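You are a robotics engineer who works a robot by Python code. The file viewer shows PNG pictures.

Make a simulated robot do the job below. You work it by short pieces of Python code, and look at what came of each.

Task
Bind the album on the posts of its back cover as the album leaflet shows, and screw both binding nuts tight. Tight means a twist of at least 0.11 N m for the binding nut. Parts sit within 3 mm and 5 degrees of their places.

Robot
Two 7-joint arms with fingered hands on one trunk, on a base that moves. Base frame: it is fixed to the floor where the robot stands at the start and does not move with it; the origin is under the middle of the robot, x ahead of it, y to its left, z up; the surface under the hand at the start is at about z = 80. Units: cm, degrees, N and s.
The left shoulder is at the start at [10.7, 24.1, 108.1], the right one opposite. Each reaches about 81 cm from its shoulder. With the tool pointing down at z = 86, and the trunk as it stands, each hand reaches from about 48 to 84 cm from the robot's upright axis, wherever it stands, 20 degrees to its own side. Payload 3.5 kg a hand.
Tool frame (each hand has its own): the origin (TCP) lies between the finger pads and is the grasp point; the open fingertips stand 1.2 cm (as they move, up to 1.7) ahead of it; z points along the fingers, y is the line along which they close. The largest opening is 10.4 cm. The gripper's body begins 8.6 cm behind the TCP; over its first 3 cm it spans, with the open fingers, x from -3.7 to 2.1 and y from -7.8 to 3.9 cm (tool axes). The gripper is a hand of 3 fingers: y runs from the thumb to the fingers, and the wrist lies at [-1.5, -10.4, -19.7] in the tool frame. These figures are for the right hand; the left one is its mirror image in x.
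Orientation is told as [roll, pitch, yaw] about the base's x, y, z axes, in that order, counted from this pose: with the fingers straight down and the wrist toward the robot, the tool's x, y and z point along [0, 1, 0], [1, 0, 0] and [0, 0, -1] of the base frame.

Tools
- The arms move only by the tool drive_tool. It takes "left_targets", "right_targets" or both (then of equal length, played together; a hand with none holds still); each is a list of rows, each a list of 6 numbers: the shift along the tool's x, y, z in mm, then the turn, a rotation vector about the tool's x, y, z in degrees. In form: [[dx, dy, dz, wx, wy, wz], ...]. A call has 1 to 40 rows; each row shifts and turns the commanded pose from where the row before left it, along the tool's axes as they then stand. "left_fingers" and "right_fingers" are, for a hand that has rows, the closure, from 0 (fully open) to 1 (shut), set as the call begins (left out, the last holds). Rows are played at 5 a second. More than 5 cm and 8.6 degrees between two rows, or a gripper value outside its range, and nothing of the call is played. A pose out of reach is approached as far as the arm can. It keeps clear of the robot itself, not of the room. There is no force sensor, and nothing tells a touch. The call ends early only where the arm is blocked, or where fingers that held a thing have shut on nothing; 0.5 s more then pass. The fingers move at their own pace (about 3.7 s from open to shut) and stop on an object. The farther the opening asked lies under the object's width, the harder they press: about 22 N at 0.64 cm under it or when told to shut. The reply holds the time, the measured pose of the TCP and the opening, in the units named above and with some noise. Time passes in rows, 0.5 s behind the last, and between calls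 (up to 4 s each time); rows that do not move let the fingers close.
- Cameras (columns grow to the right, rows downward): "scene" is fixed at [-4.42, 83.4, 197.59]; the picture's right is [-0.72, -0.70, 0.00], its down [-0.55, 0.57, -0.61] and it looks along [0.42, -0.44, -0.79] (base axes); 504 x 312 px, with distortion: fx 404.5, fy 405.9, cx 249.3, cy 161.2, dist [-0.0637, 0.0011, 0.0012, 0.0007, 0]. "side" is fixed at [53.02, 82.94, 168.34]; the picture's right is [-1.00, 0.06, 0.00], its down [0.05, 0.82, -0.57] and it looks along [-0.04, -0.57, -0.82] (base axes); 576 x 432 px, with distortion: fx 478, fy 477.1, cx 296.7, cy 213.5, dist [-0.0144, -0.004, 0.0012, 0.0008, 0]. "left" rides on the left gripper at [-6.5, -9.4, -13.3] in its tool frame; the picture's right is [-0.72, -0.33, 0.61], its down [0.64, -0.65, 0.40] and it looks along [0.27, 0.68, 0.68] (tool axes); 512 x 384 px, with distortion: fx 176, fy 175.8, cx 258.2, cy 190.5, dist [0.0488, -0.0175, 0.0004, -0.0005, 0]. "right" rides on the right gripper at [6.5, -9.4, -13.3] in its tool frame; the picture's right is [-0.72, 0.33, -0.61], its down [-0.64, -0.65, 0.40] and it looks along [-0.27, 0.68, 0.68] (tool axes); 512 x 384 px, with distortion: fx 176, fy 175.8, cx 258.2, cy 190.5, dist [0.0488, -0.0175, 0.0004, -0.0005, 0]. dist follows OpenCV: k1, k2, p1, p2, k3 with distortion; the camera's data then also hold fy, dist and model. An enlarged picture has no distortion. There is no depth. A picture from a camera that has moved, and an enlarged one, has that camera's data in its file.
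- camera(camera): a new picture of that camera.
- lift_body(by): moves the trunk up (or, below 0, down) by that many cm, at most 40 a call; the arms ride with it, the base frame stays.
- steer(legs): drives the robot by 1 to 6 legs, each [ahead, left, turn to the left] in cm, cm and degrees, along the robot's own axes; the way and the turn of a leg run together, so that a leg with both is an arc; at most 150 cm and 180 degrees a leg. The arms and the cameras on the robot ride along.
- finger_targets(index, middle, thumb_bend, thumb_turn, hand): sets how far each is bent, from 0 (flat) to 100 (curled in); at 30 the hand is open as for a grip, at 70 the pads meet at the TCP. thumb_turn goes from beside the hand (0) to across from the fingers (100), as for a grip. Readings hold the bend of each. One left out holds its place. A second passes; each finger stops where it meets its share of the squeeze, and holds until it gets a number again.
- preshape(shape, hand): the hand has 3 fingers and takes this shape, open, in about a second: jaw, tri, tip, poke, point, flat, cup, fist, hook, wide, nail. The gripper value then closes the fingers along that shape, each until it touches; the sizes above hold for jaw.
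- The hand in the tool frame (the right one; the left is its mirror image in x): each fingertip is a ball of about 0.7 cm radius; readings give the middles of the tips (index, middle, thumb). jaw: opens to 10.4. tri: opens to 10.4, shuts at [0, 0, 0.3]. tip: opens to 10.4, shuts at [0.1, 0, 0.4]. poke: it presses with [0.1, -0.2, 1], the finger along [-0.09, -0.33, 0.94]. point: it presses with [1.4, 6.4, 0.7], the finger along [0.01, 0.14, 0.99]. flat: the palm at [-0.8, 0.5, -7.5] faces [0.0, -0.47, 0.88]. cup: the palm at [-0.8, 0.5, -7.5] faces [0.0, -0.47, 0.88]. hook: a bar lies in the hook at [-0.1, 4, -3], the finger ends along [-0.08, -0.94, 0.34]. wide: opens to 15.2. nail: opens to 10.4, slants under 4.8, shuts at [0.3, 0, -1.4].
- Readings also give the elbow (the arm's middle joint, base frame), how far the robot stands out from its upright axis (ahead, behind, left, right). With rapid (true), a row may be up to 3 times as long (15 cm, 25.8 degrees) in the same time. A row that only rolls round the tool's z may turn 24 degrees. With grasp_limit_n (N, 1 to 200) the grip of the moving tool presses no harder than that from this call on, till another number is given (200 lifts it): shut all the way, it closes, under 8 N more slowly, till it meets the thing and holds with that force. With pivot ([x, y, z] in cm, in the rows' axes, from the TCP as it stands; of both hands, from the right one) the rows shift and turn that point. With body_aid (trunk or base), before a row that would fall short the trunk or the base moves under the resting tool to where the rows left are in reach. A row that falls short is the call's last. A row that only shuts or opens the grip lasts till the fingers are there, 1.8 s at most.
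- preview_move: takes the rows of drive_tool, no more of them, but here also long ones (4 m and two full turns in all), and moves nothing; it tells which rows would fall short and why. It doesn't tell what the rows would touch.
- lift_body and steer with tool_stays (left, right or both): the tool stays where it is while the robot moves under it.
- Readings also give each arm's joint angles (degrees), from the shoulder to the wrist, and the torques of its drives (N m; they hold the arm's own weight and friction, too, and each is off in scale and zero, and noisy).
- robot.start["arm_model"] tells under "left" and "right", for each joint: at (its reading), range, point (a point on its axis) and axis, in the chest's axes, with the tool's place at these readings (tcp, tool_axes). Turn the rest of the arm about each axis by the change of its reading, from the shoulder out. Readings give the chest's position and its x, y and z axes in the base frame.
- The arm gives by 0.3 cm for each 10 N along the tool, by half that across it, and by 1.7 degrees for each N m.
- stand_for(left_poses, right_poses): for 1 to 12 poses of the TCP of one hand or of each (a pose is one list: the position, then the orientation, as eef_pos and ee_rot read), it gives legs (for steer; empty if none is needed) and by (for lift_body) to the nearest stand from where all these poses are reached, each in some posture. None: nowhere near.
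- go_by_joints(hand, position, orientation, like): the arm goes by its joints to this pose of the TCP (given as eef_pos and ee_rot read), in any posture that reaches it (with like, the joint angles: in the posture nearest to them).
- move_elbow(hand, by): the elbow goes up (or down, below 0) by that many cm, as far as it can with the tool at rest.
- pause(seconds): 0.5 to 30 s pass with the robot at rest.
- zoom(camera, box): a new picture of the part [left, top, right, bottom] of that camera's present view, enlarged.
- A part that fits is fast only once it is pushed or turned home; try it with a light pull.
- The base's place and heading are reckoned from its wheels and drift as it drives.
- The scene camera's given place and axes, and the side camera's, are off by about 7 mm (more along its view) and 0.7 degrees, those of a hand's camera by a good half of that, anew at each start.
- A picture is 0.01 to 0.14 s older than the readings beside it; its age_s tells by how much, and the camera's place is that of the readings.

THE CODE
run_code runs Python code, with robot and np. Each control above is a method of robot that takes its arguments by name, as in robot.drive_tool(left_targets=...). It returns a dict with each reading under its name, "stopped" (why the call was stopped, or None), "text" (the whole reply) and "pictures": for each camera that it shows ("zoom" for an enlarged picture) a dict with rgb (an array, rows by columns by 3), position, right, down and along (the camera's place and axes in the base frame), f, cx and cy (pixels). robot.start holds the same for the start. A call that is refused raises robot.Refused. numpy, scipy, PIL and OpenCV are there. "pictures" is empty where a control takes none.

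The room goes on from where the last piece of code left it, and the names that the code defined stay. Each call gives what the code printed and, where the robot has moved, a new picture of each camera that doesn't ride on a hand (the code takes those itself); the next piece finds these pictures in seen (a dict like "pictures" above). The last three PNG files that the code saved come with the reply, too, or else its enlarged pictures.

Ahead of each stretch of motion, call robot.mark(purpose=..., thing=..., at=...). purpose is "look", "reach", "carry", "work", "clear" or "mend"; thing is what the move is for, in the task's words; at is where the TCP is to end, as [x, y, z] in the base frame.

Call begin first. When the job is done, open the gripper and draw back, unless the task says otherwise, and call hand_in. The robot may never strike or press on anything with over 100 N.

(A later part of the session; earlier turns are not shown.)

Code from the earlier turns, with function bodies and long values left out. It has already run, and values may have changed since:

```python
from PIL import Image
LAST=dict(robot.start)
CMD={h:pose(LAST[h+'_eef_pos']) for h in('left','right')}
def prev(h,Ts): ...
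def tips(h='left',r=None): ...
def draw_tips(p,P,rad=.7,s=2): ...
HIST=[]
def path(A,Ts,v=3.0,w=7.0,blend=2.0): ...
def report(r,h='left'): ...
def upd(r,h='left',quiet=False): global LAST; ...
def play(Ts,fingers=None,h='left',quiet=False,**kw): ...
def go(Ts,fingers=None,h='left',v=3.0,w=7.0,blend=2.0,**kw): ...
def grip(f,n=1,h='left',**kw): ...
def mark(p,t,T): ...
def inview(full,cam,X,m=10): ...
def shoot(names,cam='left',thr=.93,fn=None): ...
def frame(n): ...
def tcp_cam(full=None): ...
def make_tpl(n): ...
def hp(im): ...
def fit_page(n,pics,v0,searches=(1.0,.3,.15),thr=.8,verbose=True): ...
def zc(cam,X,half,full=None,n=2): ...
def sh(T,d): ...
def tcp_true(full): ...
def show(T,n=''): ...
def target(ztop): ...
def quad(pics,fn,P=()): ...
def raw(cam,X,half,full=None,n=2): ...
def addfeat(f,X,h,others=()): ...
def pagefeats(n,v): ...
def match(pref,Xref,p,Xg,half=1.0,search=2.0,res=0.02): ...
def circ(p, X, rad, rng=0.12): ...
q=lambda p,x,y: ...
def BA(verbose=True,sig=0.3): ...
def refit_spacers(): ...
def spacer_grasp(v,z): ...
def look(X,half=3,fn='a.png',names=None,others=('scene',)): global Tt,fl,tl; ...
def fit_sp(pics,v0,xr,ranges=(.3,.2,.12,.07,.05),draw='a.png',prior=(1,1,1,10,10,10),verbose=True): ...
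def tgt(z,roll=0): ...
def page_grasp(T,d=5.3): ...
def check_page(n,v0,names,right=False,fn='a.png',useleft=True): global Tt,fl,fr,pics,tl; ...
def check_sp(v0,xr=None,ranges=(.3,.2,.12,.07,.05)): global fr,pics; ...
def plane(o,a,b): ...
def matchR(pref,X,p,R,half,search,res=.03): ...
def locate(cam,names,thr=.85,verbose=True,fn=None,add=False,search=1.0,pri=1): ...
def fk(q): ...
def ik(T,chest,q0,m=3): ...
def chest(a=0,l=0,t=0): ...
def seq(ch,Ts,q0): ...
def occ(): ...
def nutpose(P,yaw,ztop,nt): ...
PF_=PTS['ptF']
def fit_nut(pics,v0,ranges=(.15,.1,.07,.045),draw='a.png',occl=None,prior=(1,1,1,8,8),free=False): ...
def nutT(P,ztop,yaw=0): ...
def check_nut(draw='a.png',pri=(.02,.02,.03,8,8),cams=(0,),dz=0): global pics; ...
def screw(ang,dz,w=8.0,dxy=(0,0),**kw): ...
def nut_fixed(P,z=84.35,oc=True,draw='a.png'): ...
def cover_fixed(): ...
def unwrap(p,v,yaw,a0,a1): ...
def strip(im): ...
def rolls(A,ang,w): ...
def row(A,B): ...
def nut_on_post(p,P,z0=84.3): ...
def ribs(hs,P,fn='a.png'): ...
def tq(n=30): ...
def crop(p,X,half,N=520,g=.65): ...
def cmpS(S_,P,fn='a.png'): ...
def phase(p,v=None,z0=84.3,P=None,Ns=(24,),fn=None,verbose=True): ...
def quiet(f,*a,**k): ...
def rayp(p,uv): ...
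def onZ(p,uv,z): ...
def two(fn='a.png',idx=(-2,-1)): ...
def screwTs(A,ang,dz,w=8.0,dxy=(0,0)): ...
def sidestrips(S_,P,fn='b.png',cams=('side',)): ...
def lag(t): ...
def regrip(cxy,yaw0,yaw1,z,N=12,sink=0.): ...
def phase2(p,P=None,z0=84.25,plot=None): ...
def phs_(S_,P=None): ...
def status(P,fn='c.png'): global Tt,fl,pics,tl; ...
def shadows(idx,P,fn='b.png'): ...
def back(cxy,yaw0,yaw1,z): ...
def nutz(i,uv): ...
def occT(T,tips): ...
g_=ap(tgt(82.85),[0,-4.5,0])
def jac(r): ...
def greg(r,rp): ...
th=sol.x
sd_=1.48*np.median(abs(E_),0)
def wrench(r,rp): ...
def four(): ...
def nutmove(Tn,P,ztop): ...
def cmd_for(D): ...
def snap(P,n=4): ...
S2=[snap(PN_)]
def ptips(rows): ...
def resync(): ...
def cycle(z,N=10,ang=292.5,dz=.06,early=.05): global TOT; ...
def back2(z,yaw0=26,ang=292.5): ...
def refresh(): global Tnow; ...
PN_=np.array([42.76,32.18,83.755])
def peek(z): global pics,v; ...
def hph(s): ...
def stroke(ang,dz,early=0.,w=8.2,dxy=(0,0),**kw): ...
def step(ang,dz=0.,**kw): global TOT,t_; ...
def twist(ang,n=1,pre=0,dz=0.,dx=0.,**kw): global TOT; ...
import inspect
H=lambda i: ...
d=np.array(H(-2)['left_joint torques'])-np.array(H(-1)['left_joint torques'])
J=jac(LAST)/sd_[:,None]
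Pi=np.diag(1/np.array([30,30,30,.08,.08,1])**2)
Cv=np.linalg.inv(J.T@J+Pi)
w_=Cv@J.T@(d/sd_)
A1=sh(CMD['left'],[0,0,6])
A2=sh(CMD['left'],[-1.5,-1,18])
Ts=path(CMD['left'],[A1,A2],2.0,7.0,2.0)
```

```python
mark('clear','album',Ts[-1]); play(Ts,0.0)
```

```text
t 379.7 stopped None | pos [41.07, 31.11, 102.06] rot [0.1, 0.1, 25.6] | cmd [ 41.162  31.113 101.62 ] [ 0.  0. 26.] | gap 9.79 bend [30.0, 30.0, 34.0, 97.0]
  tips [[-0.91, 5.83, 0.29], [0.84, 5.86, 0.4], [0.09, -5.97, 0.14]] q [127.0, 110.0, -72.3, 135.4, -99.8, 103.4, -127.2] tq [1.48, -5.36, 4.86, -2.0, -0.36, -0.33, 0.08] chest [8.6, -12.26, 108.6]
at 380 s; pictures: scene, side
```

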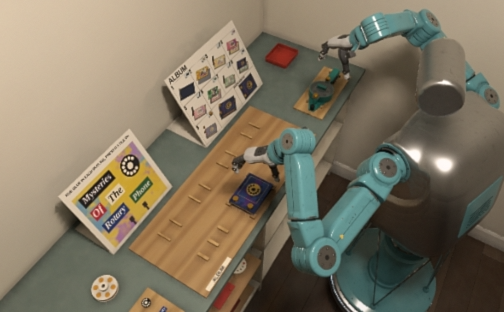

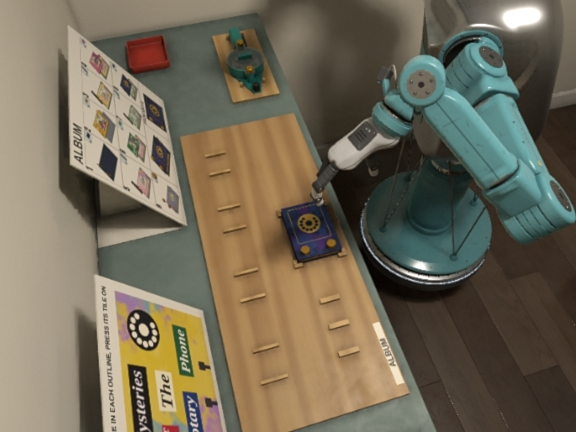

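```python
refresh()
for nm,P in (('far',PF_),('near',PN_)):
    pp=[zc('side',P,2.6,n=3),zc('scene',P,2.6,n=3)]
    print(nm, quiet(fit_nut,pp,[P[0],P[1],84.1,0,0],prior=(.3,.3,.3,.05,.05),draw=None))
p1=zc('side',g_,8,n=3); p2=zc('scene',g_,8,n=3)
lf=robot.zoom(camera='scene',box=[150,15,280,150])['pictures']['zoom']
def up(a,h=620): 
    im=Image.fromarray(np.clip(a,0,255).astype(np.uint8)); return np.array(im.resize((int(im.width*h/im.height),h),Image.LANCZOS))
Image.fromarray(np.hstack([up(p1['rgb']),up(p2['rgb'])])).save('a.png')
Image.fromarray(up(lf['rgb'],900)).save('b.png')
now={c:robot.camera(camera=c)['pictures'][c]['rgb'] for c in ('side','scene')}
Image.fromarray(np.vstack([np.hstack([up(P_['side'],500),up(P_['scene'],500)]) for P_ in ({c:robot.start['pictures'][c]['rgb'] for c in now},now)])).save('c.png')
```

```text
cover pose [45.472 32.74  82.799 -0.371 -0.075 12.899] n [26, 28] med res 0.12
nut1 [48.31  33.343 84.1  ] nut2 if level with it [42.826 32.096 84.1  ] -> higher by -0.005
far [48.312 33.361 84.133 -0.006  0.001]
near [42.833 32.13  84.151 -0.004 -0.005]
at 384 s; pictures: a.png, b.png, c.png
```

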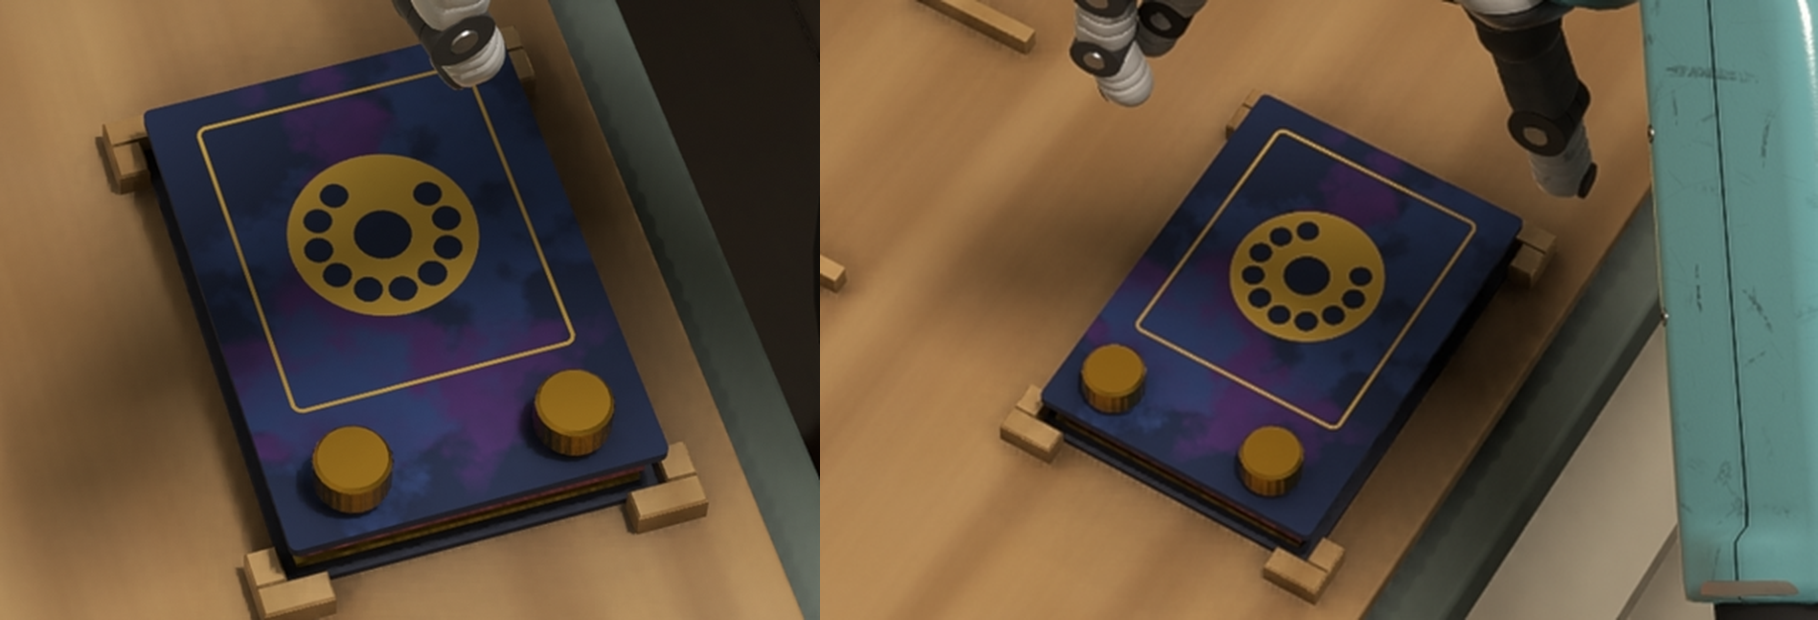

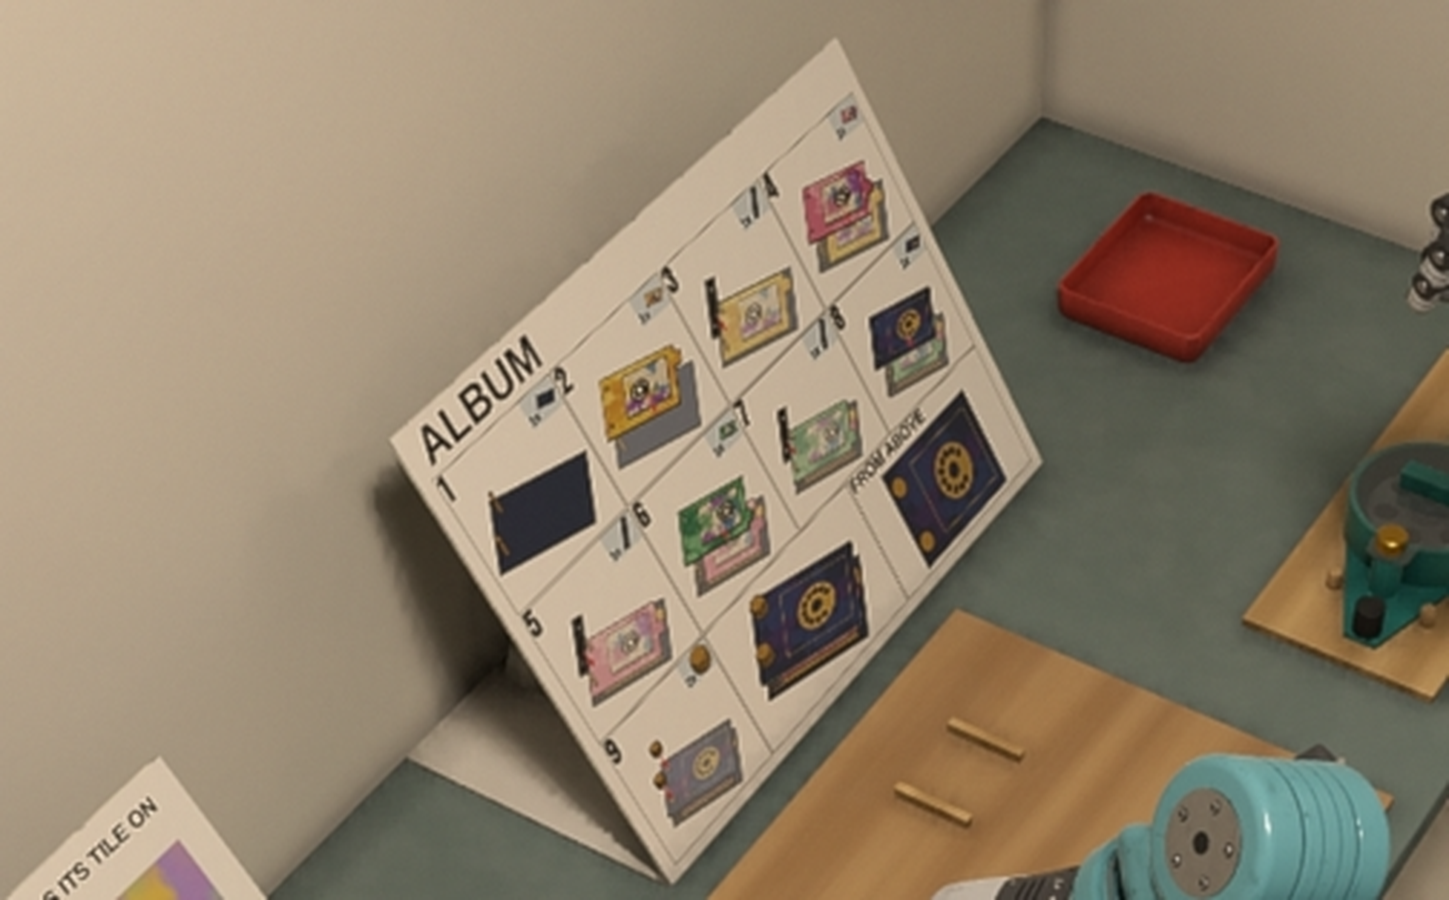

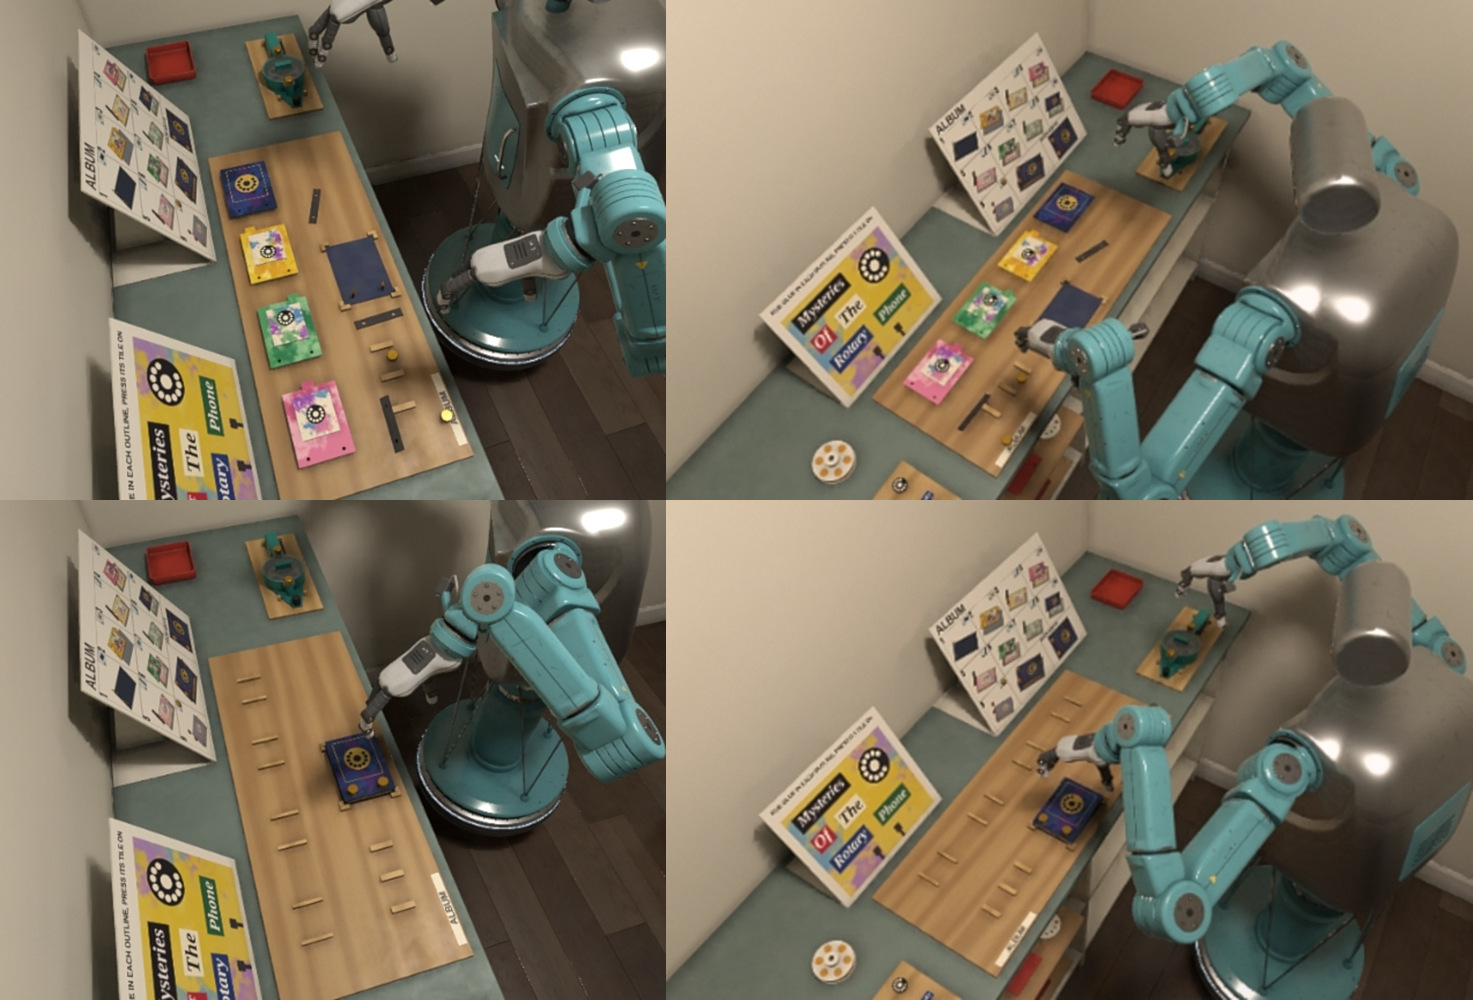

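Request:
hand_in()

```text
Handed in.
```

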